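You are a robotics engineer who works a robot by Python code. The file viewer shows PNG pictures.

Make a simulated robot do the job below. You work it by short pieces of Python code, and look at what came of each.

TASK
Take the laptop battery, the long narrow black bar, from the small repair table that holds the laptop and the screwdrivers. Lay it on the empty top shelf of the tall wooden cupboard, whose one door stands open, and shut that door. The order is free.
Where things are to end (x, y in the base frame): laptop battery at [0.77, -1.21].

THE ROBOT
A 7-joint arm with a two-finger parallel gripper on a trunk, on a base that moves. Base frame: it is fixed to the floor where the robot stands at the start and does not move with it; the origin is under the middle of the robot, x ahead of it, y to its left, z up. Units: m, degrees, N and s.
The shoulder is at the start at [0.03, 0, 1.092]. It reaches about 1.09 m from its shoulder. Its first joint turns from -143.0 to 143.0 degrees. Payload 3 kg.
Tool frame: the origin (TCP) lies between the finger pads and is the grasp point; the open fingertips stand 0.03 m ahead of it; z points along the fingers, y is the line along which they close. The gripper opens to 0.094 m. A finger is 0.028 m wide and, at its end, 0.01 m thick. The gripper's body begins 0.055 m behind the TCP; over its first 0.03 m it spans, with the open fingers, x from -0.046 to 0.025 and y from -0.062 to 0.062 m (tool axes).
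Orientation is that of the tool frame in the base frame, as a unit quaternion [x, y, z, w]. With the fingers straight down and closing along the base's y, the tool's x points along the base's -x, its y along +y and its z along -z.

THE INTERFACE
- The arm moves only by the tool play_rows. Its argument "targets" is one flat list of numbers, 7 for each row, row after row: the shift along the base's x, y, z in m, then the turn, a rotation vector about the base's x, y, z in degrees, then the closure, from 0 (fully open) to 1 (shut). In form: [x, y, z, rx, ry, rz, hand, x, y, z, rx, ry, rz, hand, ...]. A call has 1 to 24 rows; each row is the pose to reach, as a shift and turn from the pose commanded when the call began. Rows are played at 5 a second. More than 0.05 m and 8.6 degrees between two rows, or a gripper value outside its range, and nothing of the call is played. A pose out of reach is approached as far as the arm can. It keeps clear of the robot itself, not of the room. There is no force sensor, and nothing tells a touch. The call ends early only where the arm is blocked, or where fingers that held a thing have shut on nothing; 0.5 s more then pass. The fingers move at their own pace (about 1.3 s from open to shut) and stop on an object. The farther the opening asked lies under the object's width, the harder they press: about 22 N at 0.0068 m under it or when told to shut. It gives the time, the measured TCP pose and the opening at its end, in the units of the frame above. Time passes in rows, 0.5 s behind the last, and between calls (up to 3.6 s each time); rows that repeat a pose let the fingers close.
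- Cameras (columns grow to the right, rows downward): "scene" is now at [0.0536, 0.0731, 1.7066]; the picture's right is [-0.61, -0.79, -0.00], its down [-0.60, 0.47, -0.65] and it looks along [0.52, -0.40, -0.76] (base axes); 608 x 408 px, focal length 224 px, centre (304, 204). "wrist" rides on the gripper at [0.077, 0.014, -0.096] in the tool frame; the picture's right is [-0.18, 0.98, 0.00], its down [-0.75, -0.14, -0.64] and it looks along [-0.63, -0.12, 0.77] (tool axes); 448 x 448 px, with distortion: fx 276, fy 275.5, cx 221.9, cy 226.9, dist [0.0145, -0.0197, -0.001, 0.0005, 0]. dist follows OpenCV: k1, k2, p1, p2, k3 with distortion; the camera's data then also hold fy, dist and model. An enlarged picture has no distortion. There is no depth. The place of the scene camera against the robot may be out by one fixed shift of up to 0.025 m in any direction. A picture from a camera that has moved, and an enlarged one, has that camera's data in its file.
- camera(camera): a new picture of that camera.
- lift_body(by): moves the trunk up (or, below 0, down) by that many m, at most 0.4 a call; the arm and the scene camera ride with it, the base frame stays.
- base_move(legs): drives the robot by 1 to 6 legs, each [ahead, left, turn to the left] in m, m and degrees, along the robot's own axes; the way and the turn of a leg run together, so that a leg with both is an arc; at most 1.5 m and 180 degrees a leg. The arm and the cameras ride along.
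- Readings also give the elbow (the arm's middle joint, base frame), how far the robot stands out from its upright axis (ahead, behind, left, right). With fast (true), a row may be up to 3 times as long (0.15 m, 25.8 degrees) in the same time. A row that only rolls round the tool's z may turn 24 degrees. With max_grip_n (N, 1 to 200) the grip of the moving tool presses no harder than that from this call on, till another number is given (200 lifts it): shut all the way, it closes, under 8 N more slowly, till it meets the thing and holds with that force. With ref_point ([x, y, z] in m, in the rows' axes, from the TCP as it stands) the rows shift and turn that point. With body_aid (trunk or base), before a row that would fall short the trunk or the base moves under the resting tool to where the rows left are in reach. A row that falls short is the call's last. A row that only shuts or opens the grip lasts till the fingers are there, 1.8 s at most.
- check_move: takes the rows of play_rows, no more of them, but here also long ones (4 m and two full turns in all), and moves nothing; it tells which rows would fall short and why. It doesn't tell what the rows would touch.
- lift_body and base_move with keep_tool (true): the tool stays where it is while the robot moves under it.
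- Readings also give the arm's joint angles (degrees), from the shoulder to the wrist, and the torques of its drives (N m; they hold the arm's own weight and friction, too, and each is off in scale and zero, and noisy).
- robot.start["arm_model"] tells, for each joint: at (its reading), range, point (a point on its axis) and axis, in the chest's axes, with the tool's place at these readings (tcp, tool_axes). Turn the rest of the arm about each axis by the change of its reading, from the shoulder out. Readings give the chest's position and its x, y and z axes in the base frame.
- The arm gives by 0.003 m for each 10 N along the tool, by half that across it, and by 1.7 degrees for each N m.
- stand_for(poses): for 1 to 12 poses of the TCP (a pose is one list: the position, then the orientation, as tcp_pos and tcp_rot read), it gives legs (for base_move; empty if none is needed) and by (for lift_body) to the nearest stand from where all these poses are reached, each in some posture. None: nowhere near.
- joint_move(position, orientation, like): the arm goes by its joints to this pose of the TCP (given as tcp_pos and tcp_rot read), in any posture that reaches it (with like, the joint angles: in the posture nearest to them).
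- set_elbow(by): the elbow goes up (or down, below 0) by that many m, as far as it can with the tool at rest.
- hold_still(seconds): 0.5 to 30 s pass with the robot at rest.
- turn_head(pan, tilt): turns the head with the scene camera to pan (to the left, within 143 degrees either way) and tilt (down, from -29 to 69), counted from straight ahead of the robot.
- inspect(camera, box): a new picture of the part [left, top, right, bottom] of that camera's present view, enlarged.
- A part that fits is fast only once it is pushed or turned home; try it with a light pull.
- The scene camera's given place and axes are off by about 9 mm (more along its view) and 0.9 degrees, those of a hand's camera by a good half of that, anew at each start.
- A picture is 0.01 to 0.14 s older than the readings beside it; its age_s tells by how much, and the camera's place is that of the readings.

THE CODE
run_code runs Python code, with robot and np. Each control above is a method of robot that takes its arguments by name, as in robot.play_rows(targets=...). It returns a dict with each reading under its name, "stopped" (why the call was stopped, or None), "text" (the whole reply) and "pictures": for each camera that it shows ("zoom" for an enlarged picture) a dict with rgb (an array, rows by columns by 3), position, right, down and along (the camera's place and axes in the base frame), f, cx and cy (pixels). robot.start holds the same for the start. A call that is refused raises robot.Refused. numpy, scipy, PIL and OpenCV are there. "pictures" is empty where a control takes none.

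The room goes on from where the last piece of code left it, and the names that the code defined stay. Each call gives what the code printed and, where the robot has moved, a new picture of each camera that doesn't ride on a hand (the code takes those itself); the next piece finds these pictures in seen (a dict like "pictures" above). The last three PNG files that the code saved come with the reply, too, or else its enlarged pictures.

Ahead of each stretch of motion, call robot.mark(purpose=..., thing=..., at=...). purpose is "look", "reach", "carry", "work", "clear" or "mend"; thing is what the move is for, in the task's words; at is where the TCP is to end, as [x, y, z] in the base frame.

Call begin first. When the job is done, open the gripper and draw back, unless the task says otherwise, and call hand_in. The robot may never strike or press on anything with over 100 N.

Request:
begin()

```text
The code runs in /workdir/runs/start0.
time: 0.0
tcp_pos: [0.3416, -0.4547, 1.22]
tcp_rot: [0.0, 1.0, 0.002, -0.001]
gripper_width: 0.094
joint angles: [41.3, 11.0, 11.1, 16.6, -18.8, 26.4, -50.2]
joint torques: [1.4, -15.23, -4.58, -3.13, -0.26, -0.13, -0.04]
elbow: [0.2038, -0.2887, 1.5423]
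trunk travel left (down, up): [-0.184, 0.206]
robot x, y, heading: [0.0016, -0.0008, -0.2]
stands out: [0.41, 0.265, 0.235, 0.524]
chest position: [0.0027, -0.003, 1.1773]
chest axes: [[1.0, 0.0, -0.0015], [0.0, 1.0, 0.0022], [0.0015, -0.0022, 1.0]]
head pan, tilt: [-37.9, 49.0]
at 0 s; pictures: scene
```

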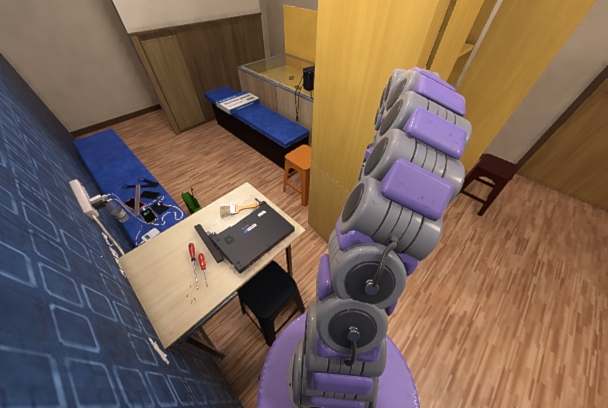

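```python
import json
s=robot.start
print({k:v for k,v in s.items() if k!='pictures'})
for k,v in s['pictures'].items():
    print(k,{a:b for a,b in v.items() if a!='rgb'})
from PIL import Image
def save(p,name,scale=1):
    im=Image.fromarray(np.array(p['rgb']).astype('uint8'))
    if scale!=1: im=im.resize((int(im.width*scale),int(im.height*scale)),Image.LANCZOS)
    im.save(name)
def meta(p): print({a:b for a,b in p.items() if a!='rgb'},p['rgb'].shape)
P={}
P['s0']=s['pictures']['scene']
save(P['s0'],'s0.png',2)
r=robot.inspect(camera='scene',box=[170,180,310,290]);print(r['text']);P['z0']=r['pictures']['zoom'];meta(P['z0']);save(P['z0'],'z0.png')
r=robot.camera(camera='wrist');P['w0']=r['pictures']['wrist'];meta(P['w0']);save(P['w0'],'w0.png',2)
```

```text
{'stopped': None, 'text': 'time: 0.0\ntcp_pos: [0.3416, -0.4547, 1.22]\ntcp_rot: [0.0, 1.0, 0.002, -0.001]\ngripper_width: 0.094\njoint angles: [41.3, 11.0, 11.1, 16.6, -18.8, 26.4, -50.2]\njoint torques: [1.4, -15.23, -4.58, -3.13, -0.26, -0.13, -0.04]\nelbow: [0.2038, -0.2887, 1.5423]\ntrunk travel left (down, up): [-0.184, 0.206]\nrobot x, y, heading: [0.0016, -0.0008, -0.2]\nstands out: [0.41, 0.265, 0.235, 0.524]\nchest position: [0.0027, -0.003, 1.1773]\nchest axes: [[1.0, 0.0, -0.0015], [0.0, 1.0, 0.0022], [0.0015, -0.0022, 1.0]]\nhead pan, tilt: [-37.9, 49.0]', 'time': 0.0, 'tcp_pos': [0.3416, -0.4547, 1.22], 'tcp_rot': [0.0, 1.0, 0.002, -0.001], 'gripper_width': 0.094, 'joint angles': [41.3, 11.0, 11.1, 16.6, -18.8, 26.4, -50.2], 'joint torques': [1.4, -15.23, -4.58, -3.13, -0.26, -0.13, -0.04], 'elbow': [0.2038, -0.2887, 1.5423], 'trunk travel left (down, up)': [-0.184, 0.206], 'robot x, y, heading': [0.0016, -0.0008, -0.2], 'stands out': [0.41, 0.265, 0.235, 0.524], 'chest position': [0.0027, -0.003, 1.1773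], 'chest axes': [[1.0, 0.0, -0.0015], [0.0, 1.0, 0.0022], [0.0015, -0.0022, 1.0]], 'head pan, tilt': [-37.9, 49.0], 'arm_model': {'at': [41.26, 11.04, 11.1, 16.55, -18.82, 26.38, -50.16], 'range': [[-141.0, 141.0], [-24.0, 37.0], [-36.0, 36.0], [-17.0, 37.0], [-164.0, 164.0], [-39.0, 39.0], [-172.0, 172.0]], 'point': [[0.0284, 0.0024, -0.0841], [0.0571, -0.0226, 0.1311], [0.1038, -0.0809, 0.2445], [0.2028, -0.2856, 0.3678], [0.2457, -0.3371, 0.3553], [0.3384, -0.4484, 0.242], [0.3385, -0.4486, 0.182]], 'axis': [[0.0015, -0.0022, -1.0], [1.9784, 2.2552, -0.0021], [1.261, -1.1072, -1.0881], [3.061, 2.2425, 1.2654], [0.6293, -0.755, -0.1843], [2.3042, 1.9212, -0.002], [0.002, -0.0035, -1.0]], 'slides': [False, False, False, False, False, False, False], 'tcp': [0.3388, -0.449, 0.047], 'tool_axes': [[-1.0, 0.0003, -0.002], [0.0003, 1.0, -0.0035], [0.002, -0.0035, -1.0]]}}
scene {'position': array([0.0536, 0.0731, 1.7066]), 'right': array([-0.6145, -0.7889, -0.0008]), 'down': array([-0.5965,  0.4652, -0.6541]), 'along': array([ 0.5164, -0.4014, -0.7564]), 'f': 223.5, 'cx': 304.0, 'cy': 204.0, 'age_s': 0.025}
wrist {'position': array([ 0.267 , -0.4393,  1.3155]), 'right': array([1.847e-01, 9.829e-01, 4.000e-04]), 'down': array([ 0.7538, -0.1419,  0.6416]), 'along': array([ 0.6306, -0.1182, -0.7671]), 'f': 276.0, 'cx': 221.9, 'cy': 226.9, 'fy': 275.5, 'dist': array([ 0.0145, -0.0197, -0.001 ,  0.0005,  0.    ]), 'model': 'radial', 'age_s': 0.036}
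3.71 times; it has an f, cx and cy of its own
{'position': array([0.0536, 0.0731, 1.7066]), 'right': array([-0.6145, -0.7889, -0.0008]), 'down': array([-0.5965,  0.4652, -0.6541]), 'along': array([ 0.5164, -0.4014, -0.7564]), 'f': 829.2, 'cx': 541.4, 'cy': 89.0, 'age_s': 0.025} (408, 608, 3)
{'position': array([ 0.267 , -0.4393,  1.3155]), 'right': array([1.847e-01, 9.829e-01, 4.000e-04]), 'down': array([ 0.7538, -0.1419,  0.6416]), 'along': array([ 0.6306, -0.1182, -0.7671]), 'f': 276.0, 'cx': 221.9, 'cy': 226.9, 'fy': 275.5, 'dist': array([ 0.0145, -0.0197, -0.001 ,  0.0005,  0.    ]), 'model': 'radial', 'age_s': 0.036} (448, 448, 3)
at 0 s; pictures: s0.png, z0.png, w0.png
```

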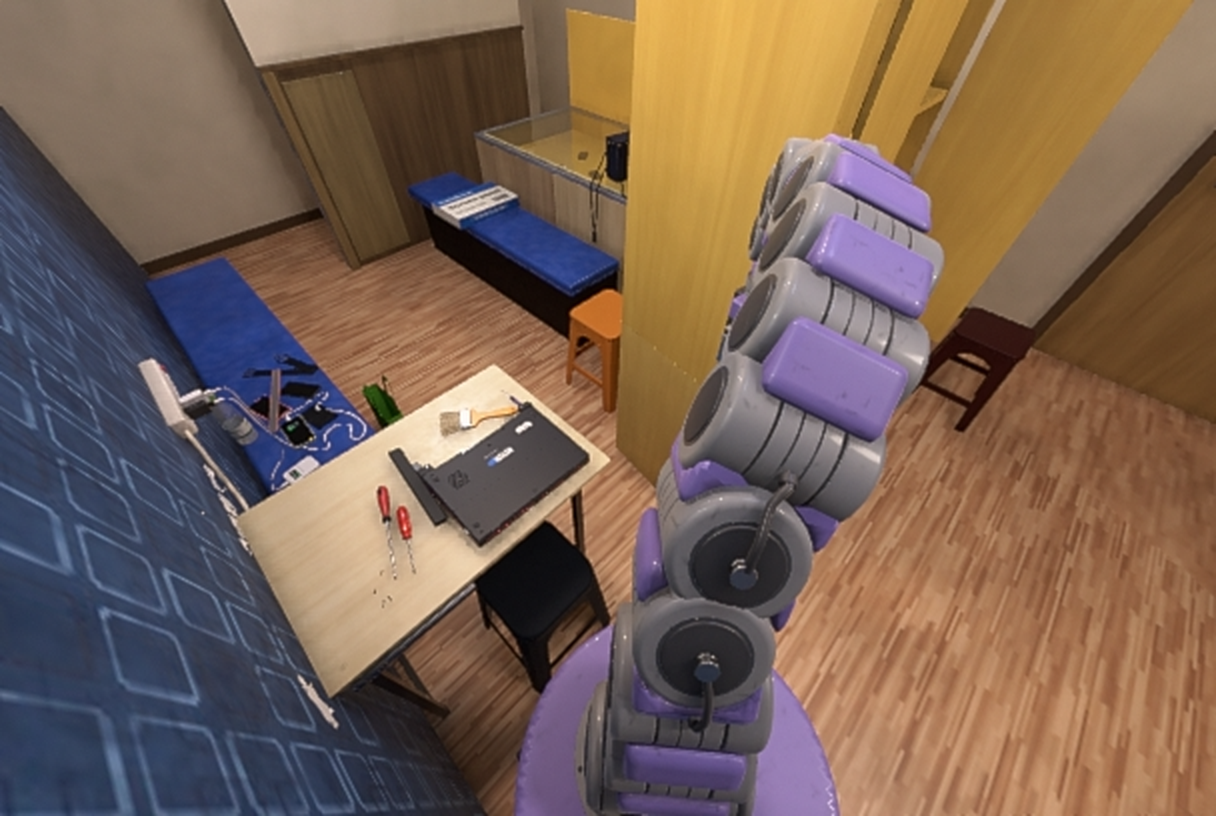

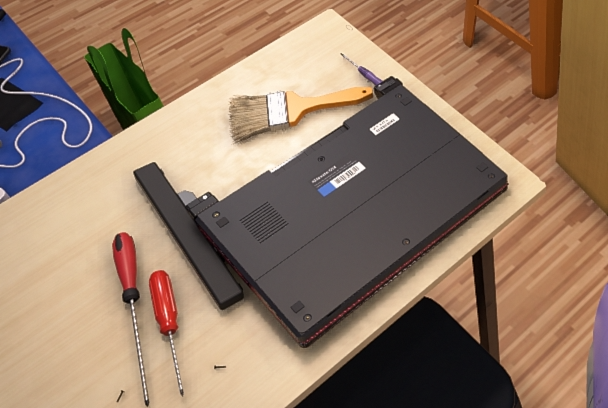

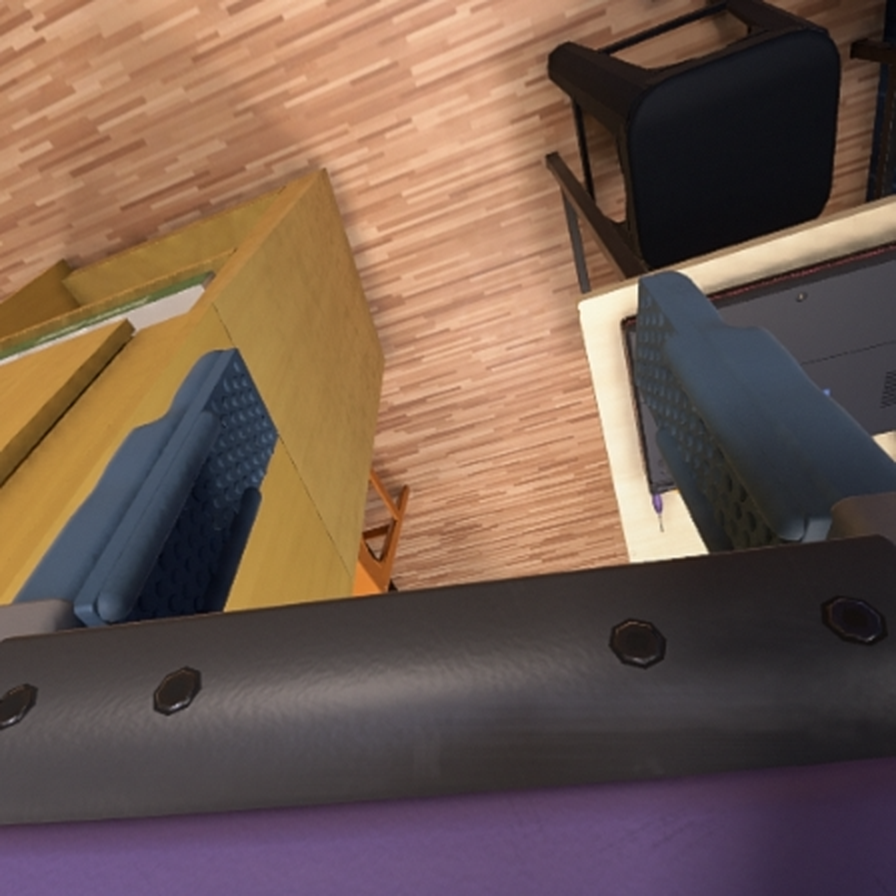

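```python
import cv2
from scipy.spatial.transform import Rotation as R
np.set_printoptions(precision=4,suppress=True,linewidth=150)
def ray(p,u,v):
    if 'dist' in p and p.get('dist') is not None:
        K=np.array([[p['f'],0,p['cx']],[0,p.get('fy',p['f']),p['cy']],[0,0,1]])
        x,y=cv2.undistortPoints(np.array([[[u,v]]],float),K,np.array(p['dist']))[0,0]
    else:
        x=(u-p['cx'])/p['f'];y=(v-p['cy'])/p['f']
    d=np.array(p['right'])*x+np.array(p['down'])*y+np.array(p['along'])
    return np.array(p['position']),d/np.linalg.norm(d)
def onz(p,u,v,z):
    o,d=ray(p,u,v);return o+d*(z-o[2])/d[2]
def onplane(p,u,v,pt,n):
    o,d=ray(p,u,v);n=np.array(n,float);return o+d*((np.array(pt)-o)@n)/(d@n)
def tri(*obs):
    A=np.zeros((3,3));b=np.zeros(3);rs=[ray(*o) for o in obs]
    for o,d in rs:
        M=np.eye(3)-np.outer(d,d);A+=M;b+=M@o
    x=np.linalg.solve(A,b)
    return x,[round(float(np.linalg.norm(np.cross(x-o,d))),4) for o,d in rs]
def proj(p,X):
    X=np.array(X,float)-p['position'];x=X@p['right']/(X@p['along']);y=X@p['down']/(X@p['along'])
    if p.get('dist') is not None:
        k1,k2,p1,p2,k3=p['dist'];r2=x*x+y*y;f=1+k1*r2+k2*r2*r2
        x,y=x*f+2*p1*x*y+p2*(r2+2*x*x),y*f+p1*(r2+2*y*y)+2*p2*x*y
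    return np.array([p['cx']+p['f']*x,p['cy']+p.get('fy',p['f'])*y])
print('table corner',tri((P['z0'],546,184),(P['w0'],290,151.5)))
print('laptop corner',tri((P['z0'],508,177),(P['w0'],312,160)))
print('cupb floor corner',onz(P['w0'],162,85,0),onz(P['w0'],192,181,0),onz(P['s0'],308,223,0))
print('stool legs',onz(P['w0'],278,28,0),onz(P['w0'],276,78,0))
for uv in [(238/2,518/2),(494/2,365/2),(608/2,459/2),(331/2,697/2)]: print(onz(P['s0'],*uv,0.72))
for uv in [(133,170),(153,161),(243,294),(222,306)]: print(onz(P['z0'],*uv,0.74))
r=robot.inspect(camera='scene',box=[360,0,608,166]);P['z1']=r['pictures']['zoom'];save(P['z1'],'z1.png',2)
r=robot.inspect(camera='scene',box=[165,210,255,270]);P['z2']=r['pictures']['zoom'];save(P['z2'],'z2.png',2)
```

```text
table corner (array([ 0.5654, -0.3381,  0.7343]), [0.0073, 0.0073])
laptop corner (array([ 0.5898, -0.2939,  0.7554]), [0.0123, 0.0123])
cupb floor corner [ 0.5117 -0.7491  0.    ] [ 0.9973 -0.7419 -0.    ] [ 1.0092 -0.7171  0.    ]
stool legs [ 0.4021 -0.2437  0.    ] [ 0.5758 -0.262   0.    ]
[0.9988 0.4671 0.72  ]
[ 1.0932 -0.2755  0.72  ]
[ 0.5859 -0.3404  0.72  ]
[0.4817 0.398  0.72  ]
[0.9505 0.1115 0.74  ]
[0.9484 0.0832 0.74  ]
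[0.675  0.0705 0.74  ]
[0.6759 0.0983 0.74  ]
at 0 s; pictures: z1.png, z2.png
```

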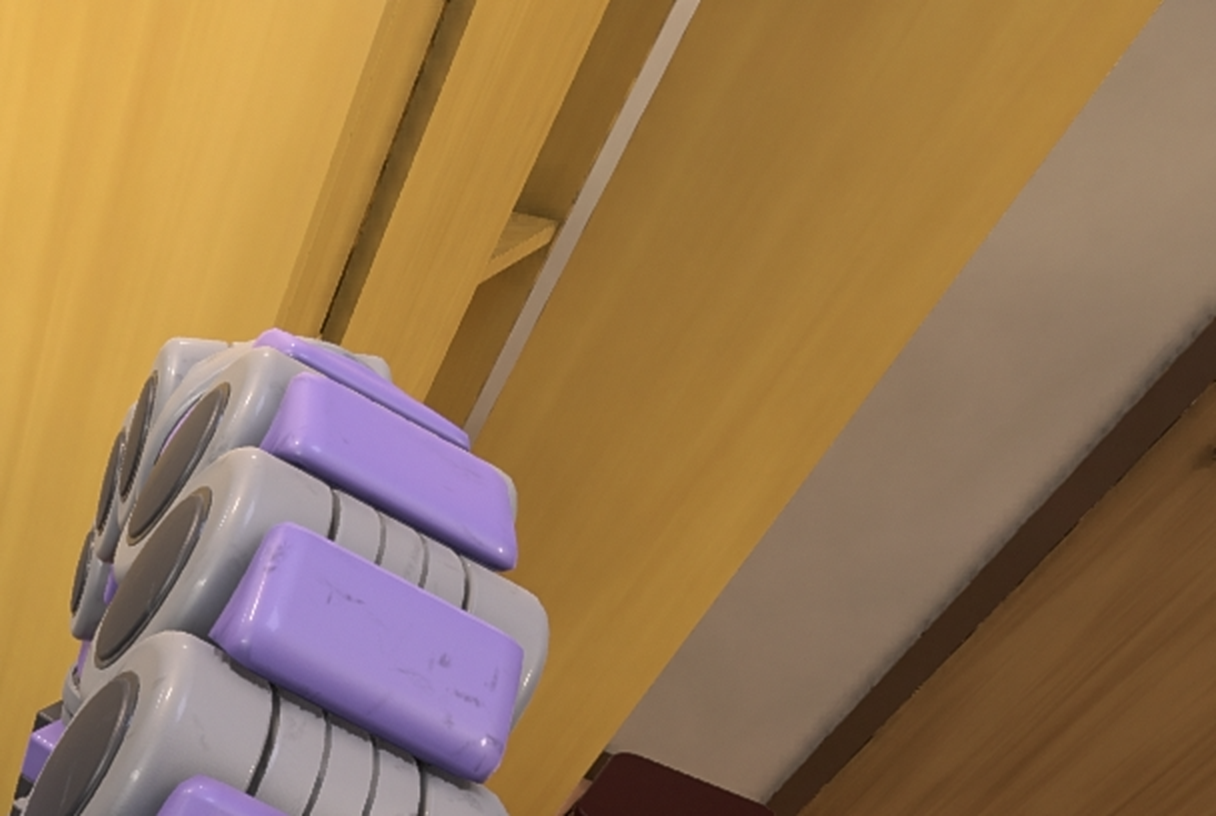

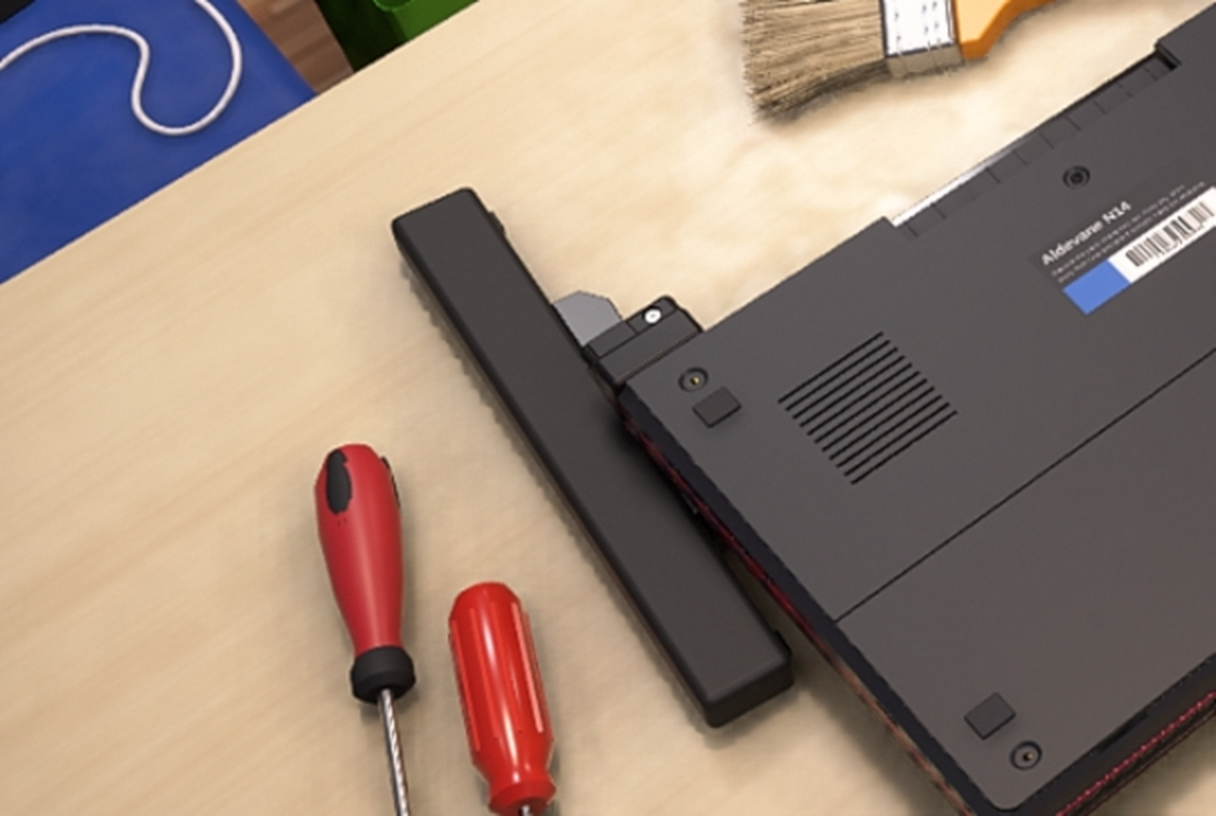

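```python
robot.mark(purpose='look',thing='tall wooden cupboard',at=[0.3416,-0.4547,1.22])
r=robot.turn_head(pan=-70,tilt=15);print(r['text'])
print(r['pictures'].keys())
P['s1']=robot.camera(camera='scene')['pictures']['scene'];meta(P['s1']);save(P['s1'],'s1.png',2)
```

```text
time: 1.4
tcp_pos: [0.3412, -0.4547, 1.2204]
tcp_rot: [0.0, 1.0, 0.002, -0.001]
gripper_width: 0.094
joint angles: [41.3, 11.0, 11.1, 16.5, -18.8, 26.4, -50.2]
joint torques: [1.35, -15.21, -4.49, -3.1, -0.25, -0.01, -0.04]
elbow: [0.2042, -0.2875, 1.5444]
trunk travel left (down, up): [-0.184, 0.206]
robot x, y, heading: [0.0016, -0.0008, -0.2]
stands out: [0.41, 0.265, 0.235, 0.524]
chest position: [0.0027, -0.003, 1.1773]
chest axes: [[1.0, 0.0, -0.0015], [0.0, 1.0, 0.0022], [0.0015, -0.0022, 1.0]]
head pan, tilt: [-70.0, 15.1]
dict_keys([])
{'position': array([0.0171, 0.014 , 1.7776]), 'right': array([-0.9394, -0.3428,  0.0006]), 'down': array([-0.0905,  0.2463, -0.965 ]), 'along': array([ 0.3306, -0.9066, -0.2624]), 'f': 223.5, 'cx': 304.0, 'cy': 204.0, 'age_s': 0.021} (408, 608, 3)
at 1 s; pictures: scene, s1.png
```

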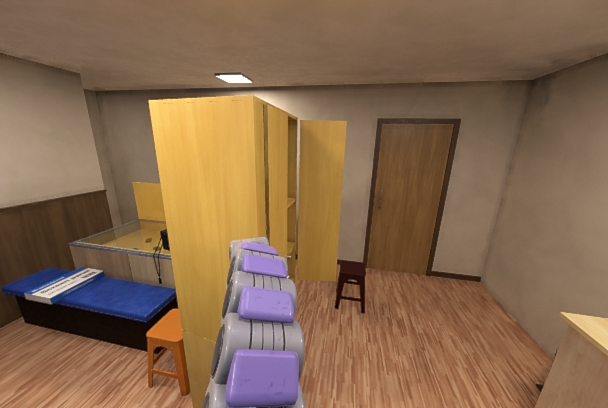

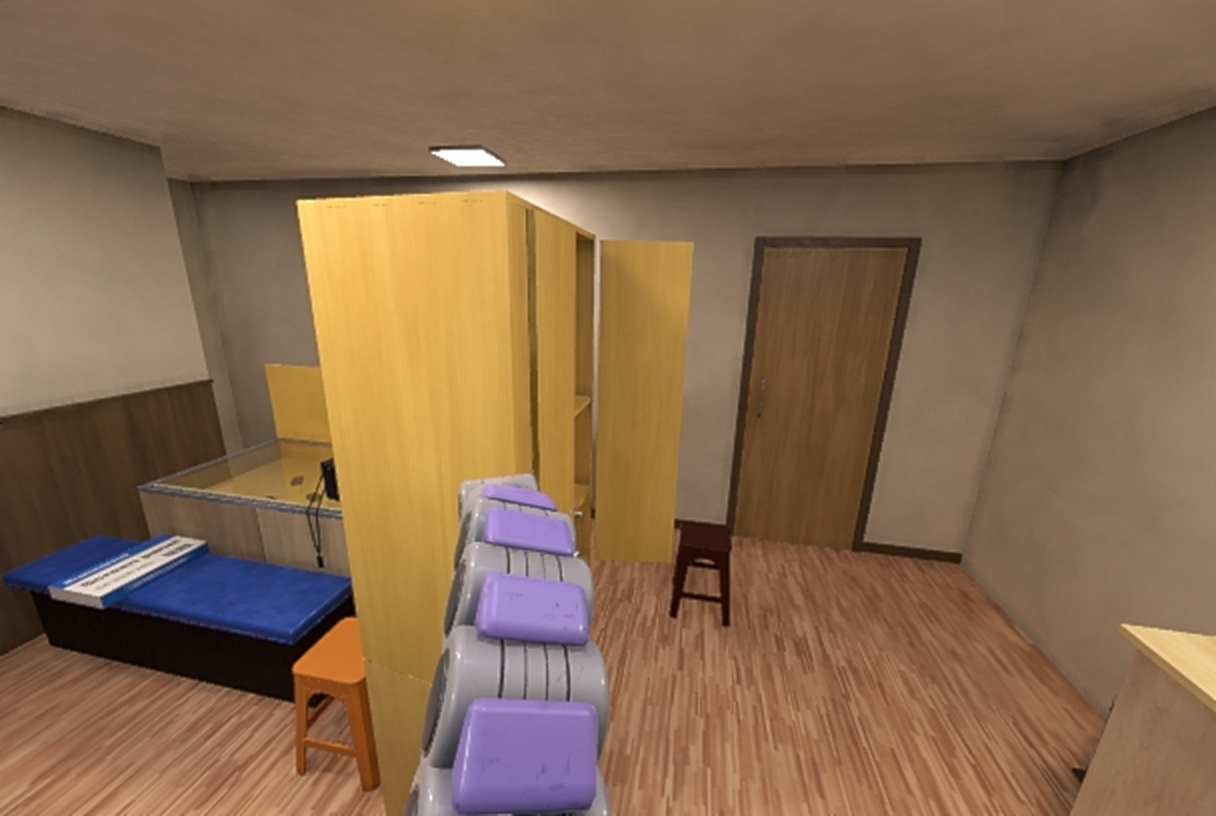

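```python
r=robot.inspect(camera='scene',box=[230,85,380,195]);P['z3']=r['pictures']['zoom'];save(P['z3'],'z3.png',2)
r=robot.inspect(camera='scene',box=[230,185,380,295]);P['z4']=r['pictures']['zoom'];save(P['z4'],'z4.png',2)
p=P['s1']
for n,uv in dict(topfl=(507,191),topfr=(595,236),shelf=(591,398),shelf2=(590,487),closed_edge=(576,226),closed_l=(535,209),door_h_top=(601,240),door_h_bot=(595,559)).items():
    print(n,onplane(p,uv[0]/2,uv[1]/2,[0.51,0,0],[1,0,0]))
print(onplane(p,298/2,100,[0,-0.745,0],[0,1,0]))
print(tri((p,591/2,398/2),(P['z1'],557/2,222/2)))
for uv in [(673,616),(726,625),(860,550),(962,562),(1085,785)]: print(onz(p,uv[0]/2,uv[1]/2,0))
```

```text
topfl [ 0.51   -0.7829  1.9506]
topfr [ 0.51   -1.2302  1.9143]
shelf [ 0.51   -1.1891  1.4553]
shelf2 [ 0.51   -1.1738  1.1721]
closed_edge [ 0.51   -1.0999  1.9255]
closed_l [ 0.51   -0.8888  1.9347]
door_h_top [ 0.51   -1.2774  1.9079]
door_h_bot [ 0.51   -1.2108  0.8916]
[ 1.0093 -0.745   1.958 ]
(array([ 0.5771, -1.3735,  1.3971]), [0.0121, 0.0121])
[ 0.3966 -2.0897  0.    ]
[ 0.1112 -2.1208  0.    ]
[-0.6949 -3.1798  0.    ]
[-1.3123 -3.2555  0.    ]
[-1.2193 -1.7455  0.    ]
at 1 s; pictures: z3.png, z4.png
```

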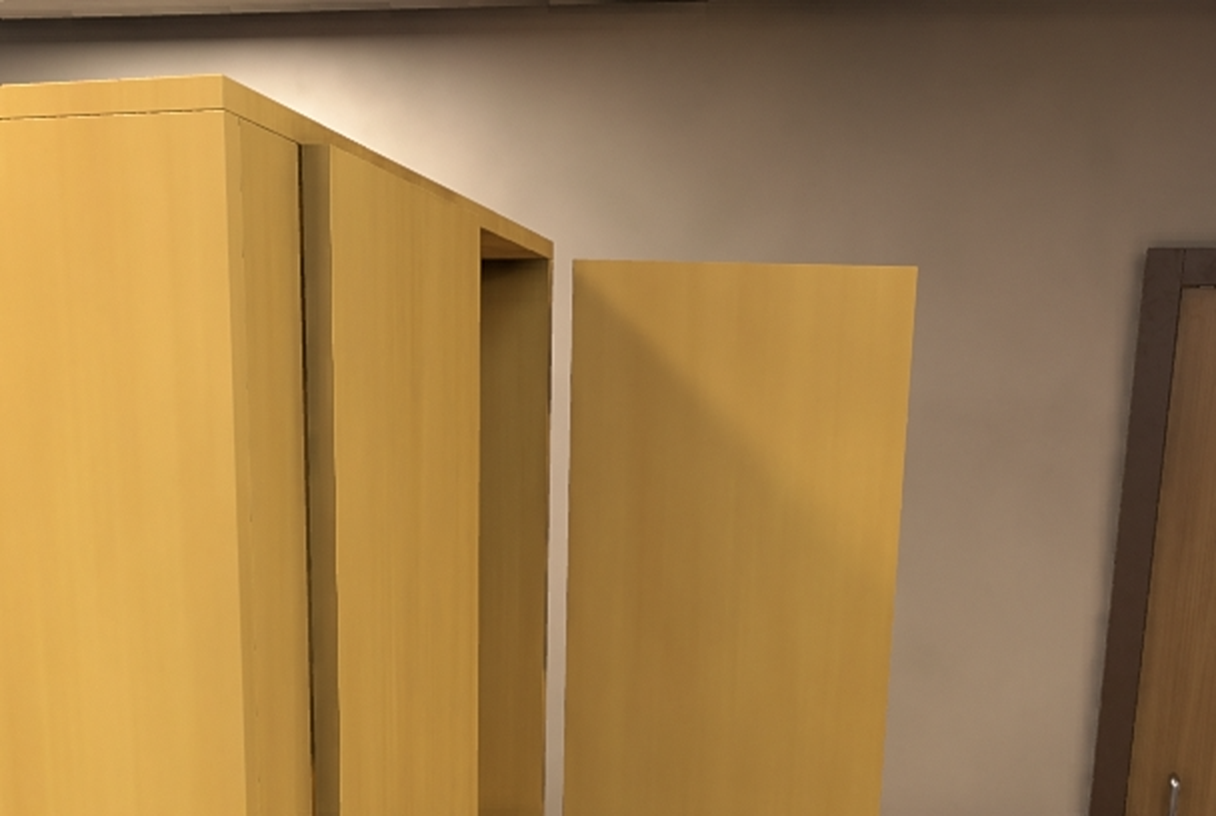

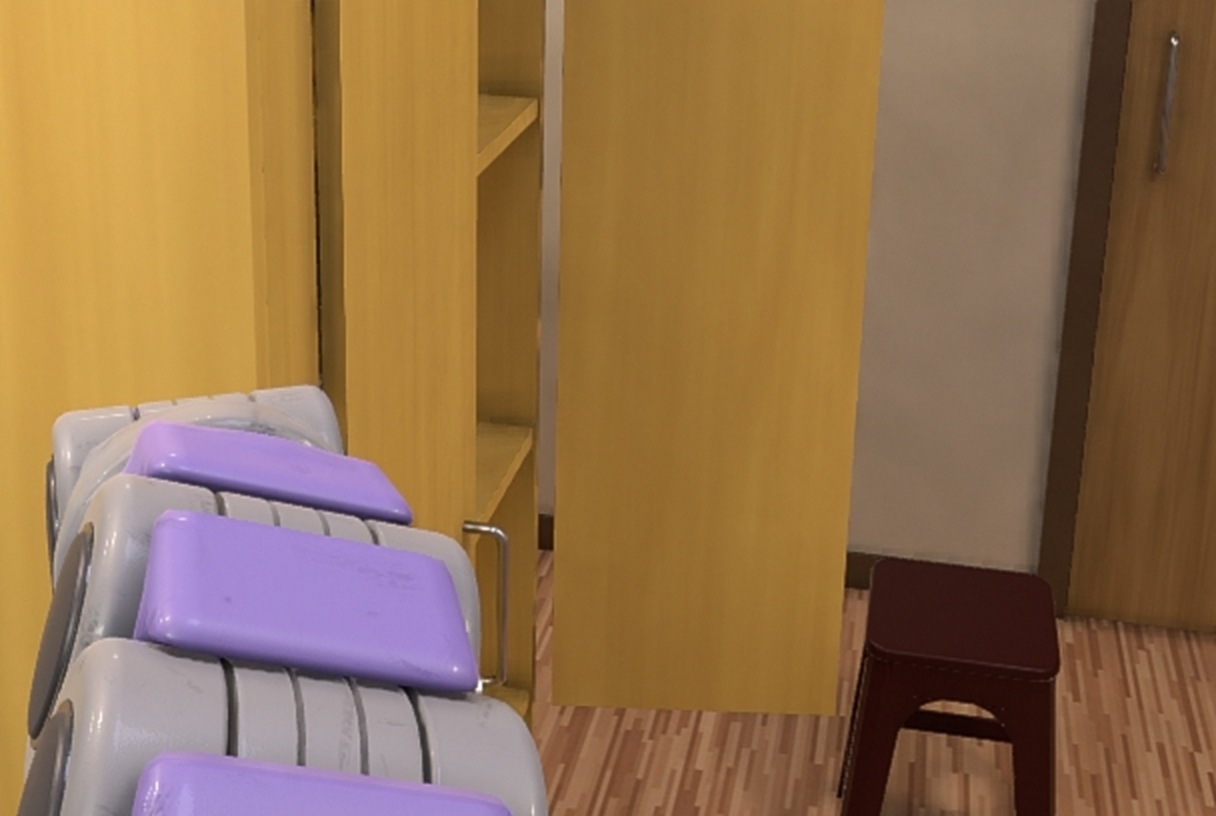

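```python
p=P['z2']
im=np.array(p['rgb']).astype(float)/255
im=(im**0.5*255).astype('uint8')
Image.fromarray(im[70:390,170:450]).resize((280*4,320*4),Image.BICUBIC).save('c.png')
for n,(u,v,z) in dict(bFL=(391,219,.75),bFR=(471,186,.75),bNR=(792,655,.75),bNL=(706,703,.75),lapFL=(620,388,.755),lapMid=(835,620,.755),lapNL=(990,800,.755),hingeFL=(585,347,.75),pick=(550,302,.73),pick2=(582,290,.73),sd1=(372,448,.74),sd1r=(402,530,.74),sd2=(505,585,.74),sd2r=(552,740,.74),brush=(760,120,.73)).items():
    print(n,onz(p,u/2,v/2,z))
def ori(yaw,pitch,flip=False):
    # tool z points down, leaned forward (along yaw) by pitch; closing axis horizontal
    base=R.from_matrix(np.array([[-1,0,0],[0,1,0],[0,0,-1]]).T)
    if flip: base=base*R.from_euler('z',180,degrees=True)
    return R.from_euler('z',yaw,degrees=True)*R.from_euler('y',-pitch,degrees=True)*base
for pit in (0,15,30,45):
    for x in (0.72,0.81,0.9):
        print(pit,x,robot.stand_for(poses=[[x,0.09,0.76]+list(ori(2,pit).as_quat())])['text'])
```

```text
bFL [0.94   0.1113 0.75  ]
bFR [0.9363 0.0811 0.75  ]
bNR [0.6731 0.0681 0.75  ]
bNL [0.6744 0.099  0.75  ]
lapFL [0.8089 0.072  0.755 ]
lapMid [0.6731 0.0506 0.755 ]
lapNL [0.5801 0.0387 0.755 ]
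hingeFL [0.8379 0.0752 0.75  ]
pick [0.8823 0.0778 0.73  ]
pick2 [0.88   0.0659 0.73  ]
sd1 [0.8523 0.1542 0.74  ]
sd1r [0.812  0.1578 0.74  ]
sd2 [0.7677 0.1369 0.74  ]
sd2r [0.7004 0.1466 0.74  ]
brush [ 0.9148 -0.0232  0.73  ]
0 0.72 legs: []
by: -0.1
0 0.81 legs: [[0.075, 0.0, 0.0]]
by: -0.1
0 0.9 legs: [[0.225, -0.225, 0.0]]
by: -0.1
15 0.72 legs: []
by: 0.0
15 0.81 legs: [[0.075, 0.0, 0.0]]
by: 0.0
15 0.9 legs: [[0.225, -0.225, 0.0]]
by: 0.0
30 0.72 legs: []
by: 0.0
30 0.81 legs: []
by: 0.0
30 0.9 legs: [[0.075, 0.0, 0.0]]
by: -0.1
45 0.72 legs: []
by: 0.0
45 0.81 legs: []
by: 0.0
45 0.9 legs: [[0.075, 0.0, 0.0]]
by: 0.0
at 1 s; pictures: scene, c.png
```

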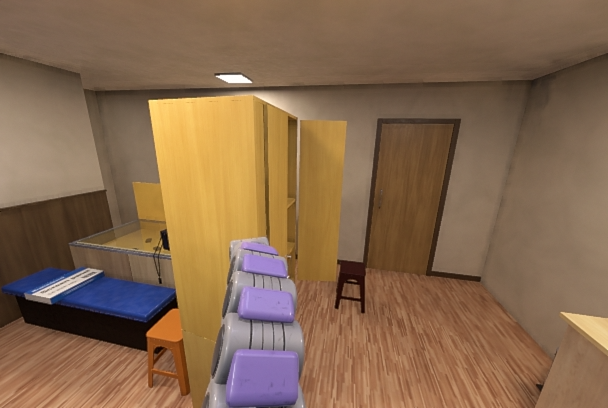

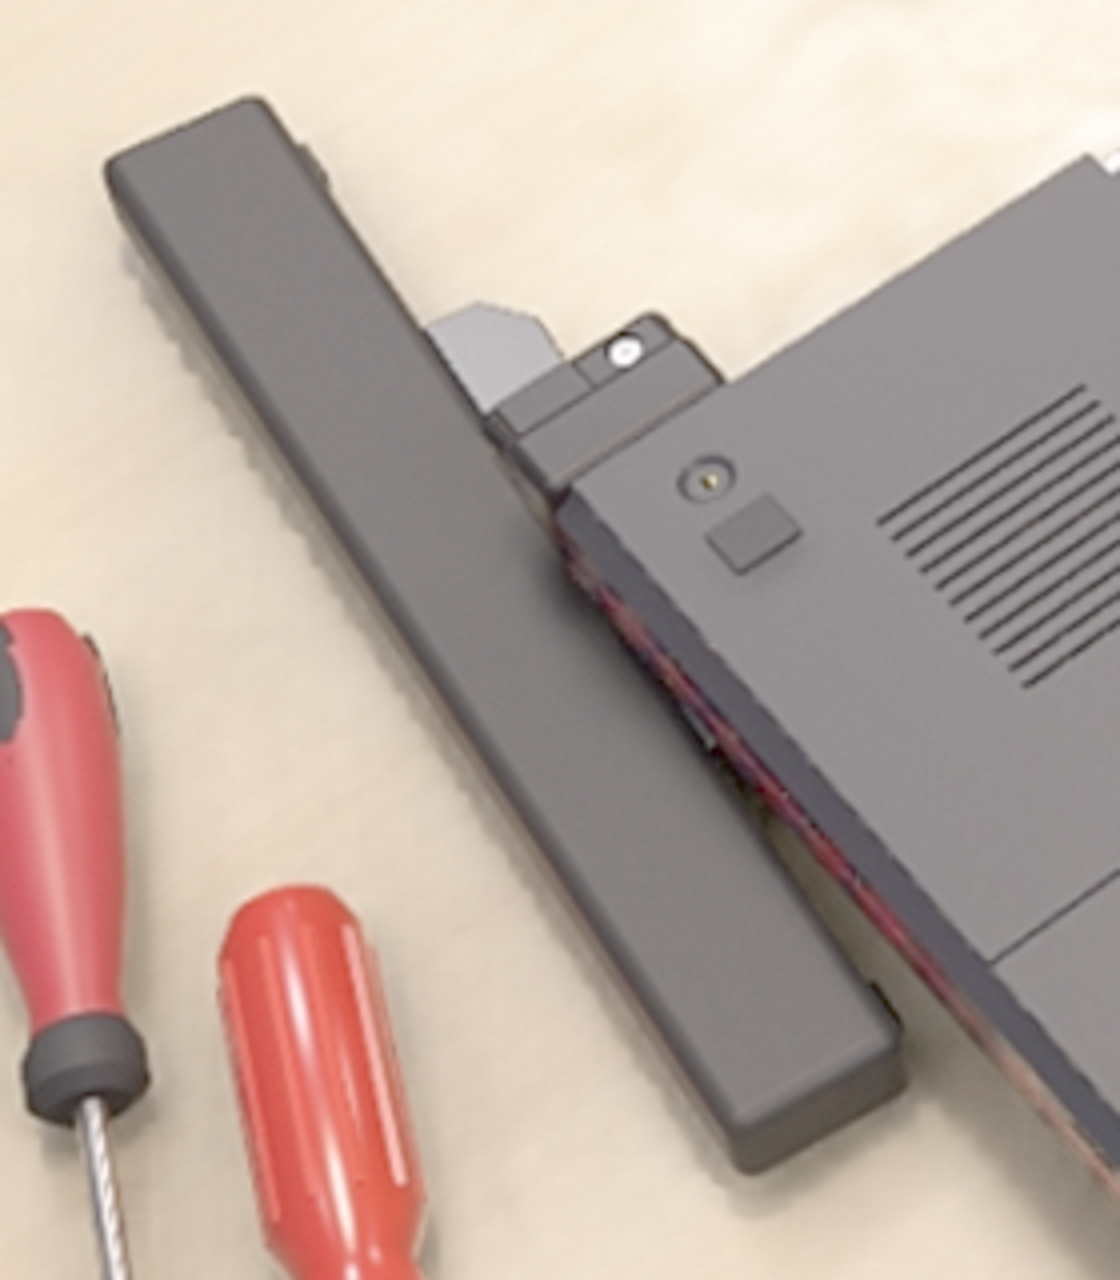

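```python
p=P['s0']
for uv in [(540,692),(609,625),(487,627)]: print('stool foot',onz(p,uv[0]/2,uv[1]/2,0))
for uv in [(447,712)]: print('table foot',onz(p,uv[0]/2,uv[1]/2,0))
for uv in [(480,812),(420,725)]: print('wall foot',onz(p,uv[0]/2,uv[1]/2,0))
for z in (0.3,0.5,0.9,1.0):
  print(z,[onz(p,uv[0]/2,uv[1]/2,z)[:2] for uv in [(515,800),(540,700),(610,627),(780,680),(835,800)]])
cur=dict(pos=np.array(s['tcp_pos']),rot=R.from_quat(s['tcp_rot']))
def row(pos,rot,h,c=None):
    c=c or cur
    return list(np.array(pos)-c['pos'])+list((rot*c['rot'].inv()).as_rotvec(degrees=True))+[h]
for pit in (10,20,25):
  for x in (0.78,0.82,0.86,0.89):
    for dz in (0,0.1,0.18):
        t=row([0.6,0.05,1.05],ori(2,pit),0)+row([x,0.09,0.76+dz],ori(2,pit),0)
        print(pit,x,dz,robot.check_move(targets=[float(a) for a in t])['text'][:200].replace('\n',' | '))
```

```text
stool foot [0.3899 0.0937 0.    ]
stool foot [ 0.4119 -0.2087  0.    ]
stool foot [0.6726 0.1366 0.    ]
table foot [0.5255 0.3561 0.    ]
wall foot [0.2477 0.3834 0.    ]
wall foot [0.5458 0.4372 0.    ]
0.3 [array([0.1817, 0.2536]), array([0.3153, 0.0998]), array([ 0.3428, -0.1581]), array([-0.0475, -0.4408]), array([-0.2834, -0.3435])]
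0.5 [array([0.1635, 0.228 ]), array([0.2781, 0.096 ]), array([ 0.3017, -0.1252]), array([-0.0332, -0.3677]), array([-0.2355, -0.2843])]
0.9 [array([0.1271, 0.1766]), array([0.2037, 0.0884]), array([ 0.2194, -0.0595]), array([-0.0044, -0.2216]), array([-0.1397, -0.1658])]
1.0 [array([0.118 , 0.1638]), array([0.1851, 0.0865]), array([ 0.1989, -0.043 ]), array([ 0.0028, -0.1851]), array([-0.1157, -0.1362])]
10 0.78 0 would fall short: row 2 (row 2: joint 2 at its end (1 is at the shoulder); short by 0.028 m and 0.0 degrees; the last pose is in reach with the trunk moved by -0.1 m; with body_aid the robot looks for
10 0.78 0.1 every row is in reach
10 0.78 0.18 every row is in reach
10 0.82 0 would fall short: row 2 (row 2: joint 2 at its end (1 is at the shoulder); short by 0.071 m and 0.0 degrees; no clear posture reaches the last pose from here; it does with the base 0.1 m ahead and 0.0
10 0.82 0.1 would fall short: row 2 (row 2: the arm can't take that pose from this posture; short by 0.038 m and 0.0 degrees; no clear posture reaches the last pose from here; it does with the base 0.1 m ahead an
10 0.82 0.18 would fall short: row 2 (row 2: the arm can't take that pose from this posture; short by 0.026 m and 0.0 degrees; no clear posture reaches the last pose from here; it does with the base 0.1 m ahead an
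10 0.86 0 would fall short: row 2 (row 2: joint 2 at its end (1 is at the shoulder); short by 0.113 m and 0.0 degrees; no clear posture reaches the last pose from here; it does with the base 0.1 m ahead and 0.0
10 0.86 0.1 would fall short: row 2 (row 2: the arm can't take that pose from this posture; short by 0.081 m and 0.0 degrees; no clear posture reaches the last pose from here; it does with the base 0.1 m ahead an
10 0.86 0.18 would fall short: row 2 (row 2: the arm can't take that pose from this posture; short by 0.068 m and 0.0 degrees; no clear posture reaches the last pose from here; it does with the base 0.1 m ahead an
10 0.89 0 would fall short: row 2 (row 2: joint 2 at its end (1 is at the shoulder); short by 0.145 m and 0.0 degrees; no clear posture reaches the last pose from here; it does with the base 0.1 m ahead and 0.0
10 0.89 0.1 would fall short: row 2 (row 2: the arm can't take that pose from this posture; short by 0.113 m and 0.0 degrees; no clear posture reaches the last pose from here; it does with the base 0.1 m ahead an
10 0.89 0.18 would fall short: row 2 (row 2: the arm can't take that pose from this posture; short by 0.098 m and 0.0 degrees; no clear posture reaches the last pose from here; it does with the base 0.1 m ahead an
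20 0.78 0 every row is in reach
20 0.78 0.1 every row is in reach
20 0.78 0.18 every row is in reach
20 0.82 0 would fall short: row 2 (row 2: joint 2 at its end (1 is at the shoulder); short by 0.032 m and 0.0 degrees; the last pose is in reach with the trunk moved by -0.1 m; with body_aid the robot looks for
20 0.82 0.1 every row is in reach
20 0.82 0.18 every row is in reach
20 0.86 0 would fall short: row 2 (row 2: joint 2 at its end (1 is at the shoulder); short by 0.072 m and 0.0 degrees; no clear posture reaches the last pose from here; it does with the base 0.1 m ahead and 0.0
20 0.86 0.1 would fall short: row 2 (row 2: joint 2 at its end (1 is at the shoulder); short by 0.039 m and 0.0 degrees; no clear posture reaches the last pose from here; it does with the base 0.1 m ahead and 0.0
20 0.86 0.18 would fall short: row 2 (row 2: the arm can't take that pose from this posture; short by 0.025 m and 0.0 degrees; no clear posture reaches the last pose from here; it does with the base 0.1 m ahead an
20 0.89 0 would fall short: row 2 (row 2: joint 2 at its end (1 is at the shoulder); short by 0.102 m and 0.0 degrees; no clear posture reaches the last pose from here; it does with the base 0.1 m ahead and 0.0
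20 0.89 0.1 would fall short: row 2 (row 2: joint 2 at its end (1 is at the shoulder); short by 0.07 m and 0.0 degrees; no clear posture reaches the last pose from here; it does with the base 0.1 m ahead and 0.0 
20 0.89 0.18 would fall short: row 2 (row 2: the arm can't take that pose from this posture; short by 0.056 m and 0.0 degrees; no clear posture reaches the last pose from here; it does with the base 0.1 m ahead an
25 0.78 0 every row is in reach
25 0.78 0.1 every row is in reach
25 0.78 0.18 every row is in reach
25 0.82 0 would fall short: row 2 (row 2: joint 2 at its end (1 is at the shoulder); short by 0.016 m and 0.0 degrees; the last pose is in reach with the trunk moved by -0.05 m; with body_aid the robot looks fo
25 0.82 0.1 every row is in reach
25 0.82 0.18 every row is in reach
25 0.86 0 would fall short: row 2 (row 2: joint 2 at its end (1 is at the shoulder); short by 0.055 m and 0.0 degrees; no clear posture reaches the last pose from here; it does with the base 0.1 m ahead and 0.0
25 0.86 0.1 would fall short: row 2 (row 2: joint 2 at its end (1 is at the shoulder); short by 0.02 m and 0.0 degrees; the last pose is in reach with the trunk moved by -0.15 m; with body_aid the robot looks for
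25 0.86 0.18 would fall short: row 2 (row 2: the arm can't take that pose from this posture; short by 0.007 m and 0.0 degrees; no clear posture reaches the last pose from here; it does with the base 0.1 m ahead an
25 0.89 0 would fall short: row 2 (row 2: joint 2 at its end (1 is at the shoulder); short by 0.084 m and 0.0 degrees; no clear posture reaches the last pose from here; it does with the base 0.1 m ahead and 0.0
25 0.89 0.1 would fall short: row 2 (row 2: joint 2 at its end (1 is at the shoulder); short by 0.052 m and 0.0 degrees; no clear posture reaches the last pose from here; it does with the base 0.1 m ahead and 0.0
25 0.89 0.18 would fall short: row 2 (row 2: the arm can't take that pose from this posture; short by 0.037 m and 0.0 degrees; no clear posture reaches the last pose from here; it does with the base 0.1 m ahead an
at 1 s; pictures: scene
```

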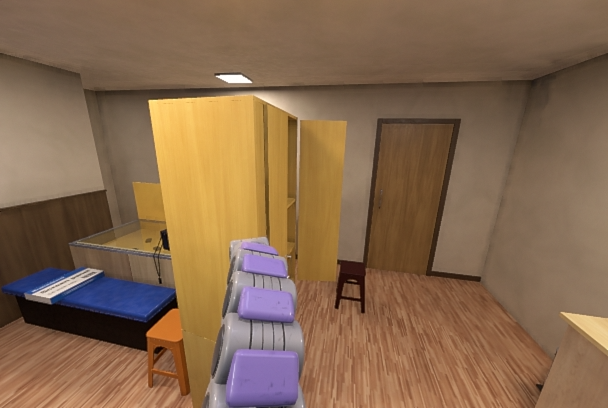

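```python
def upd(r,show=True):
    global last
    last=r
    cur['pos']=np.array(r['tcp_pos']);cur['rot']=R.from_quat(r['tcp_rot'])
    if show: print('stopped:',r['stopped']);print(r['text'])
robot.mark(purpose='reach',thing='laptop battery',at=[0.875,0.093,0.765])
r=robot.turn_head(pan=0,tilt=50)
r=robot.base_move(legs=[[0.07,0,0]]);upd(r)
r=robot.lift_body(by=-0.14);upd(r)
P['s2']=robot.camera(camera='scene')['pictures']['scene'];meta(P['s2'])
c=proj(P['s2'],[0.81,0.08,0.74]);print(c)
P['z5']=robot.inspect(camera='scene',box=[int(c[0]-51),int(c[1]-34),int(c[0]+51),int(c[1]+34)])['pictures']['zoom'];save(P['z5'],'z5.png',2)
save(P['s2'],'s2.png',2)
```

```text
stopped: None
time: 4.3
tcp_pos: [0.41, -0.4546, 1.2205]
tcp_rot: [0.001, 1.0, 0.002, -0.001]
gripper_width: 0.094
joint angles: [41.4, 11.0, 11.1, 16.6, -18.9, 26.4, -50.3]
joint torques: [0.14, -13.34, -5.34, -2.08, -0.09, -0.09, -0.03]
elbow: [0.2749, -0.2874, 1.5437]
trunk travel left (down, up): [-0.184, 0.206]
robot x, y, heading: [0.0723, -0.001, 0.3]
stands out: [0.408, 0.272, 0.236, 0.524]
chest position: [0.0714, -0.0017, 1.1768]
chest axes: [[1.0, 0.0001, -0.0007], [0.0, 1.0, 0.0022], [0.0007, -0.0022, 1.0]]
head pan, tilt: [0.1, 50.0]
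stopped: None
time: 6.3
tcp_pos: [0.4118, -0.4547, 1.0817]
tcp_rot: [0.0, 1.0, 0.001, -0.001]
gripper_width: 0.094
joint angles: [41.2, 11.0, 11.1, 16.5, -18.9, 26.5, -50.3]
joint torques: [1.67, -16.35, -4.71, -3.6, -0.18, 0.0, -0.06]
elbow: [0.2765, -0.2885, 1.4017]
trunk travel left (down, up): [-0.044, 0.346]
robot x, y, heading: [0.0662, -0.0019, 0.0]
stands out: [0.41, 0.272, 0.236, 0.524]
chest position: [0.0713, -0.0031, 1.0369]
chest axes: [[1.0, 0.0001, -0.0015], [-0.0001, 1.0, 0.0022], [0.0015, -0.0022, 1.0]]
head pan, tilt: [0.1, 50.0]
{'position': array([0.1436, 0.1367, 1.5651]), 'right': array([ 0.0013, -1.    , -0.0022]), 'down': array([-0.767 ,  0.0004, -0.6417]), 'along': array([ 0.6417,  0.0025, -0.767 ]), 'f': 223.5, 'cx': 304.0, 'cy': 204.0, 'age_s': 0.047} (408, 608, 3)
[316.5165 207.8605]
at 6 s; pictures: scene, z5.png, s2.png
```

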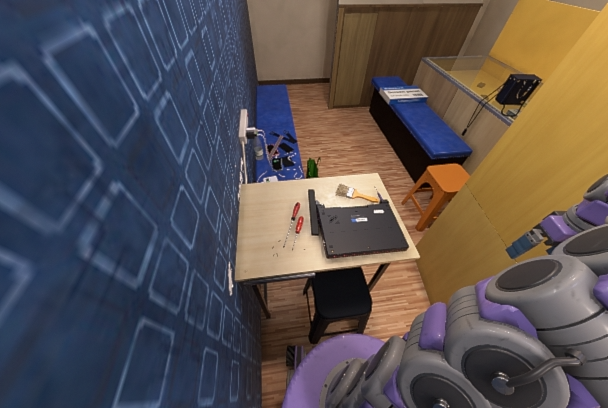

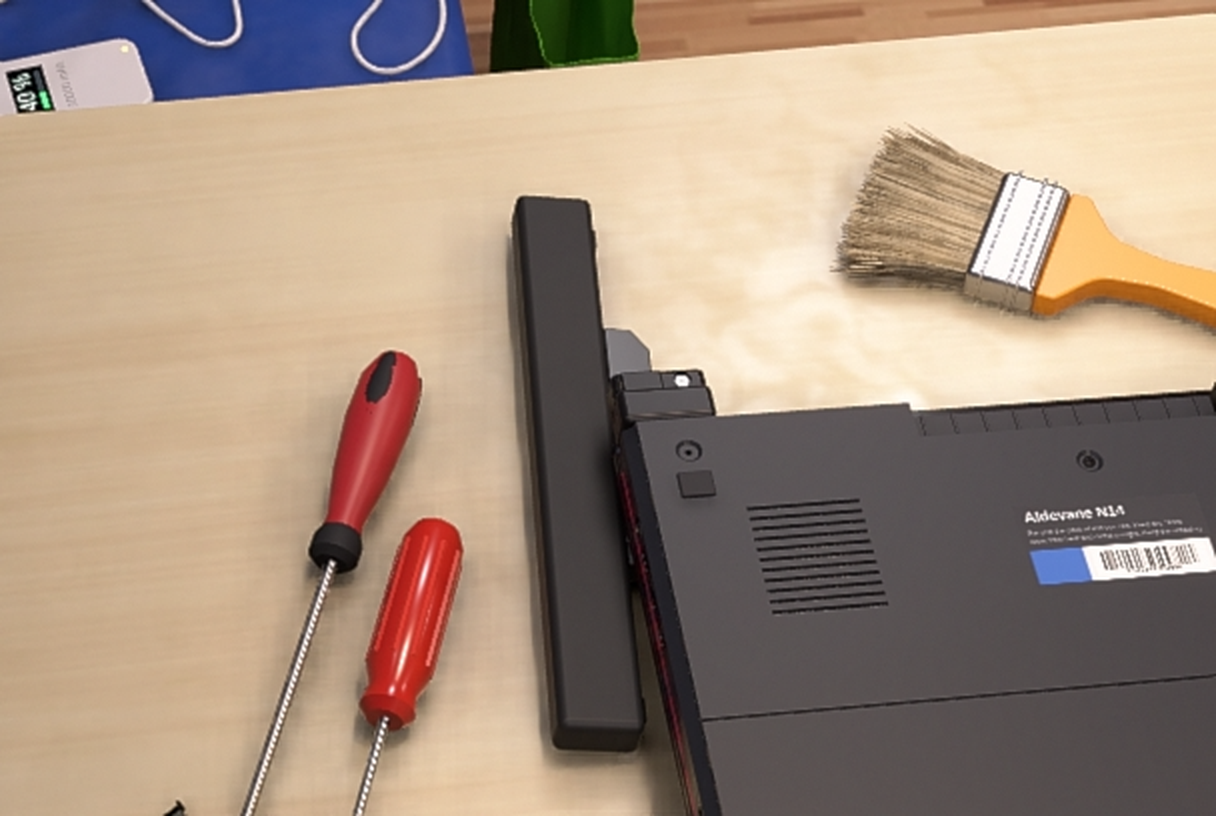

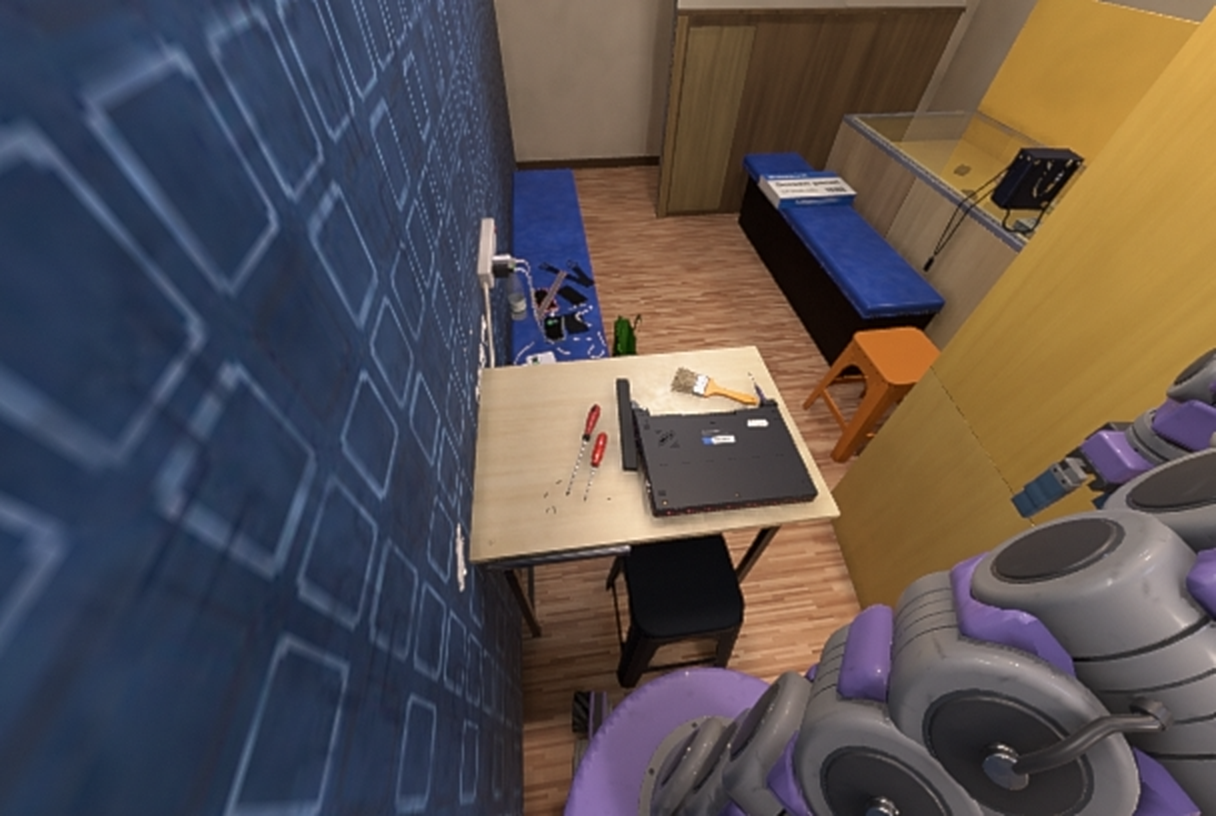

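```python
from scipy.interpolate import CubicSpline, PchipInterpolator
from scipy.spatial.transform import Slerp
hand=[0.0]
def plan(wps,step=0.04,astep=6.0,ease=True):
    # wps: list of (pos,rot,hand); smooth path from the present pose
    ps=[cur['pos']]+[np.array(w[0],float) for w in wps]
    rs=[cur['rot']]+[w[1] for w in wps]
    hs=[hand[0]]+[w[2] for w in wps]
    d=[0]
    for i in range(1,len(ps)):
        d.append(d[-1]+max(np.linalg.norm(ps[i]-ps[i-1])/step,np.degrees((rs[i]*rs[i-1].inv()).magnitude())/astep,1e-3))
    d=np.array(d)
    f=PchipInterpolator(d,np.array(ps));sl=Slerp(d,R.concatenate(rs))
    n=max(1,int(np.ceil(d[-1])))
    w=np.ones(n+ (1 if ease and n>1 else 0))
    if ease and n>1: w[0]=0.55;w[-1]=0.45
    ts=np.minimum(np.cumsum(w)/w.sum()*d[-1],d[-1])
    return [(f(t),sl(t),float(np.interp(t,d,hs))) for t in ts]
def flat(path): return [float(a) for p_,r_,h_ in path for a in row(p_,r_,h_)]
def check(path):
    t=robot.check_move(targets=flat(path))['text'];print(len(path),'rows:',t);return t.startswith('every')
def play(path,**kw):
    r=robot.play_rows(targets=flat(path),**kw);hand[0]=path[-1][2];upd(r);return r
def wrist(n,scale=2):
    P[n]=robot.camera(camera='wrist')['pictures']['wrist'];save(P[n],n+'.png',scale);return P[n]
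def scene(n,scale=2):
    P[n]=robot.camera(camera='scene')['pictures']['scene'];save(P[n],n+'.png',scale);return P[n]
def zoom(n,cam,box,scale=2):
    P[n]=robot.inspect(camera=cam,box=[int(b) for b in box])['pictures']['zoom'];save(P[n],n+'.png',scale);return P[n]
print(tri((P['z2'],653/2,316/2),(P['z5'],682/2,380/2)))
Rg=ori(2.7,18)
pa=plan([([0.58,-0.19,1.03],ori(1.5,10),0.18),([0.755,0.03,0.945],Rg,0.36)],step=0.043)
check([pa[-1],(np.array([0.835,0.09,0.87]),Rg,0.36),(np.array([0.885,0.093,0.762]),Rg,0.36)])
if check(pa):
    robot.mark(purpose='reach',thing='laptop battery',at=[0.875,0.093,0.765])
    play(pa);wrist('w1')
```

```text
(array([0.8762, 0.0475, 0.6921]), [0.0051, 0.0051])
3 rows: every row is in reach
16 rows: every row is in reach
stopped: None
time: 10.5
tcp_pos: [0.752, 0.0318, 0.9463]
tcp_rot: [-0.025, 0.987, 0.002, 0.157]
gripper_width: 0.061
joint angles: [2.5, 15.8, -5.0, 19.0, 9.1, 12.7, -3.1]
joint torques: [1.64, -17.76, 0.19, -3.24, -0.27, -0.42, -0.06]
elbow: [0.5002, 0.027, 1.3124]
joints allow a turn about the tool's z of: [180.0, -180.0]
trunk travel left (down, up): [-0.044, 0.346]
robot x, y, heading: [0.0662, -0.0019, 0.0]
stands out: [0.709, 0.27, 0.236, 0.236]
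chest position: [0.0727, 0.0016, 1.037]
chest axes: [[1.0, 0.0001, -0.0028], [-0.0001, 1.0, -0.0008], [0.0028, 0.0008, 1.0]]
head pan, tilt: [0.1, 50.0]
at 11 s; pictures: scene, w1.png
```

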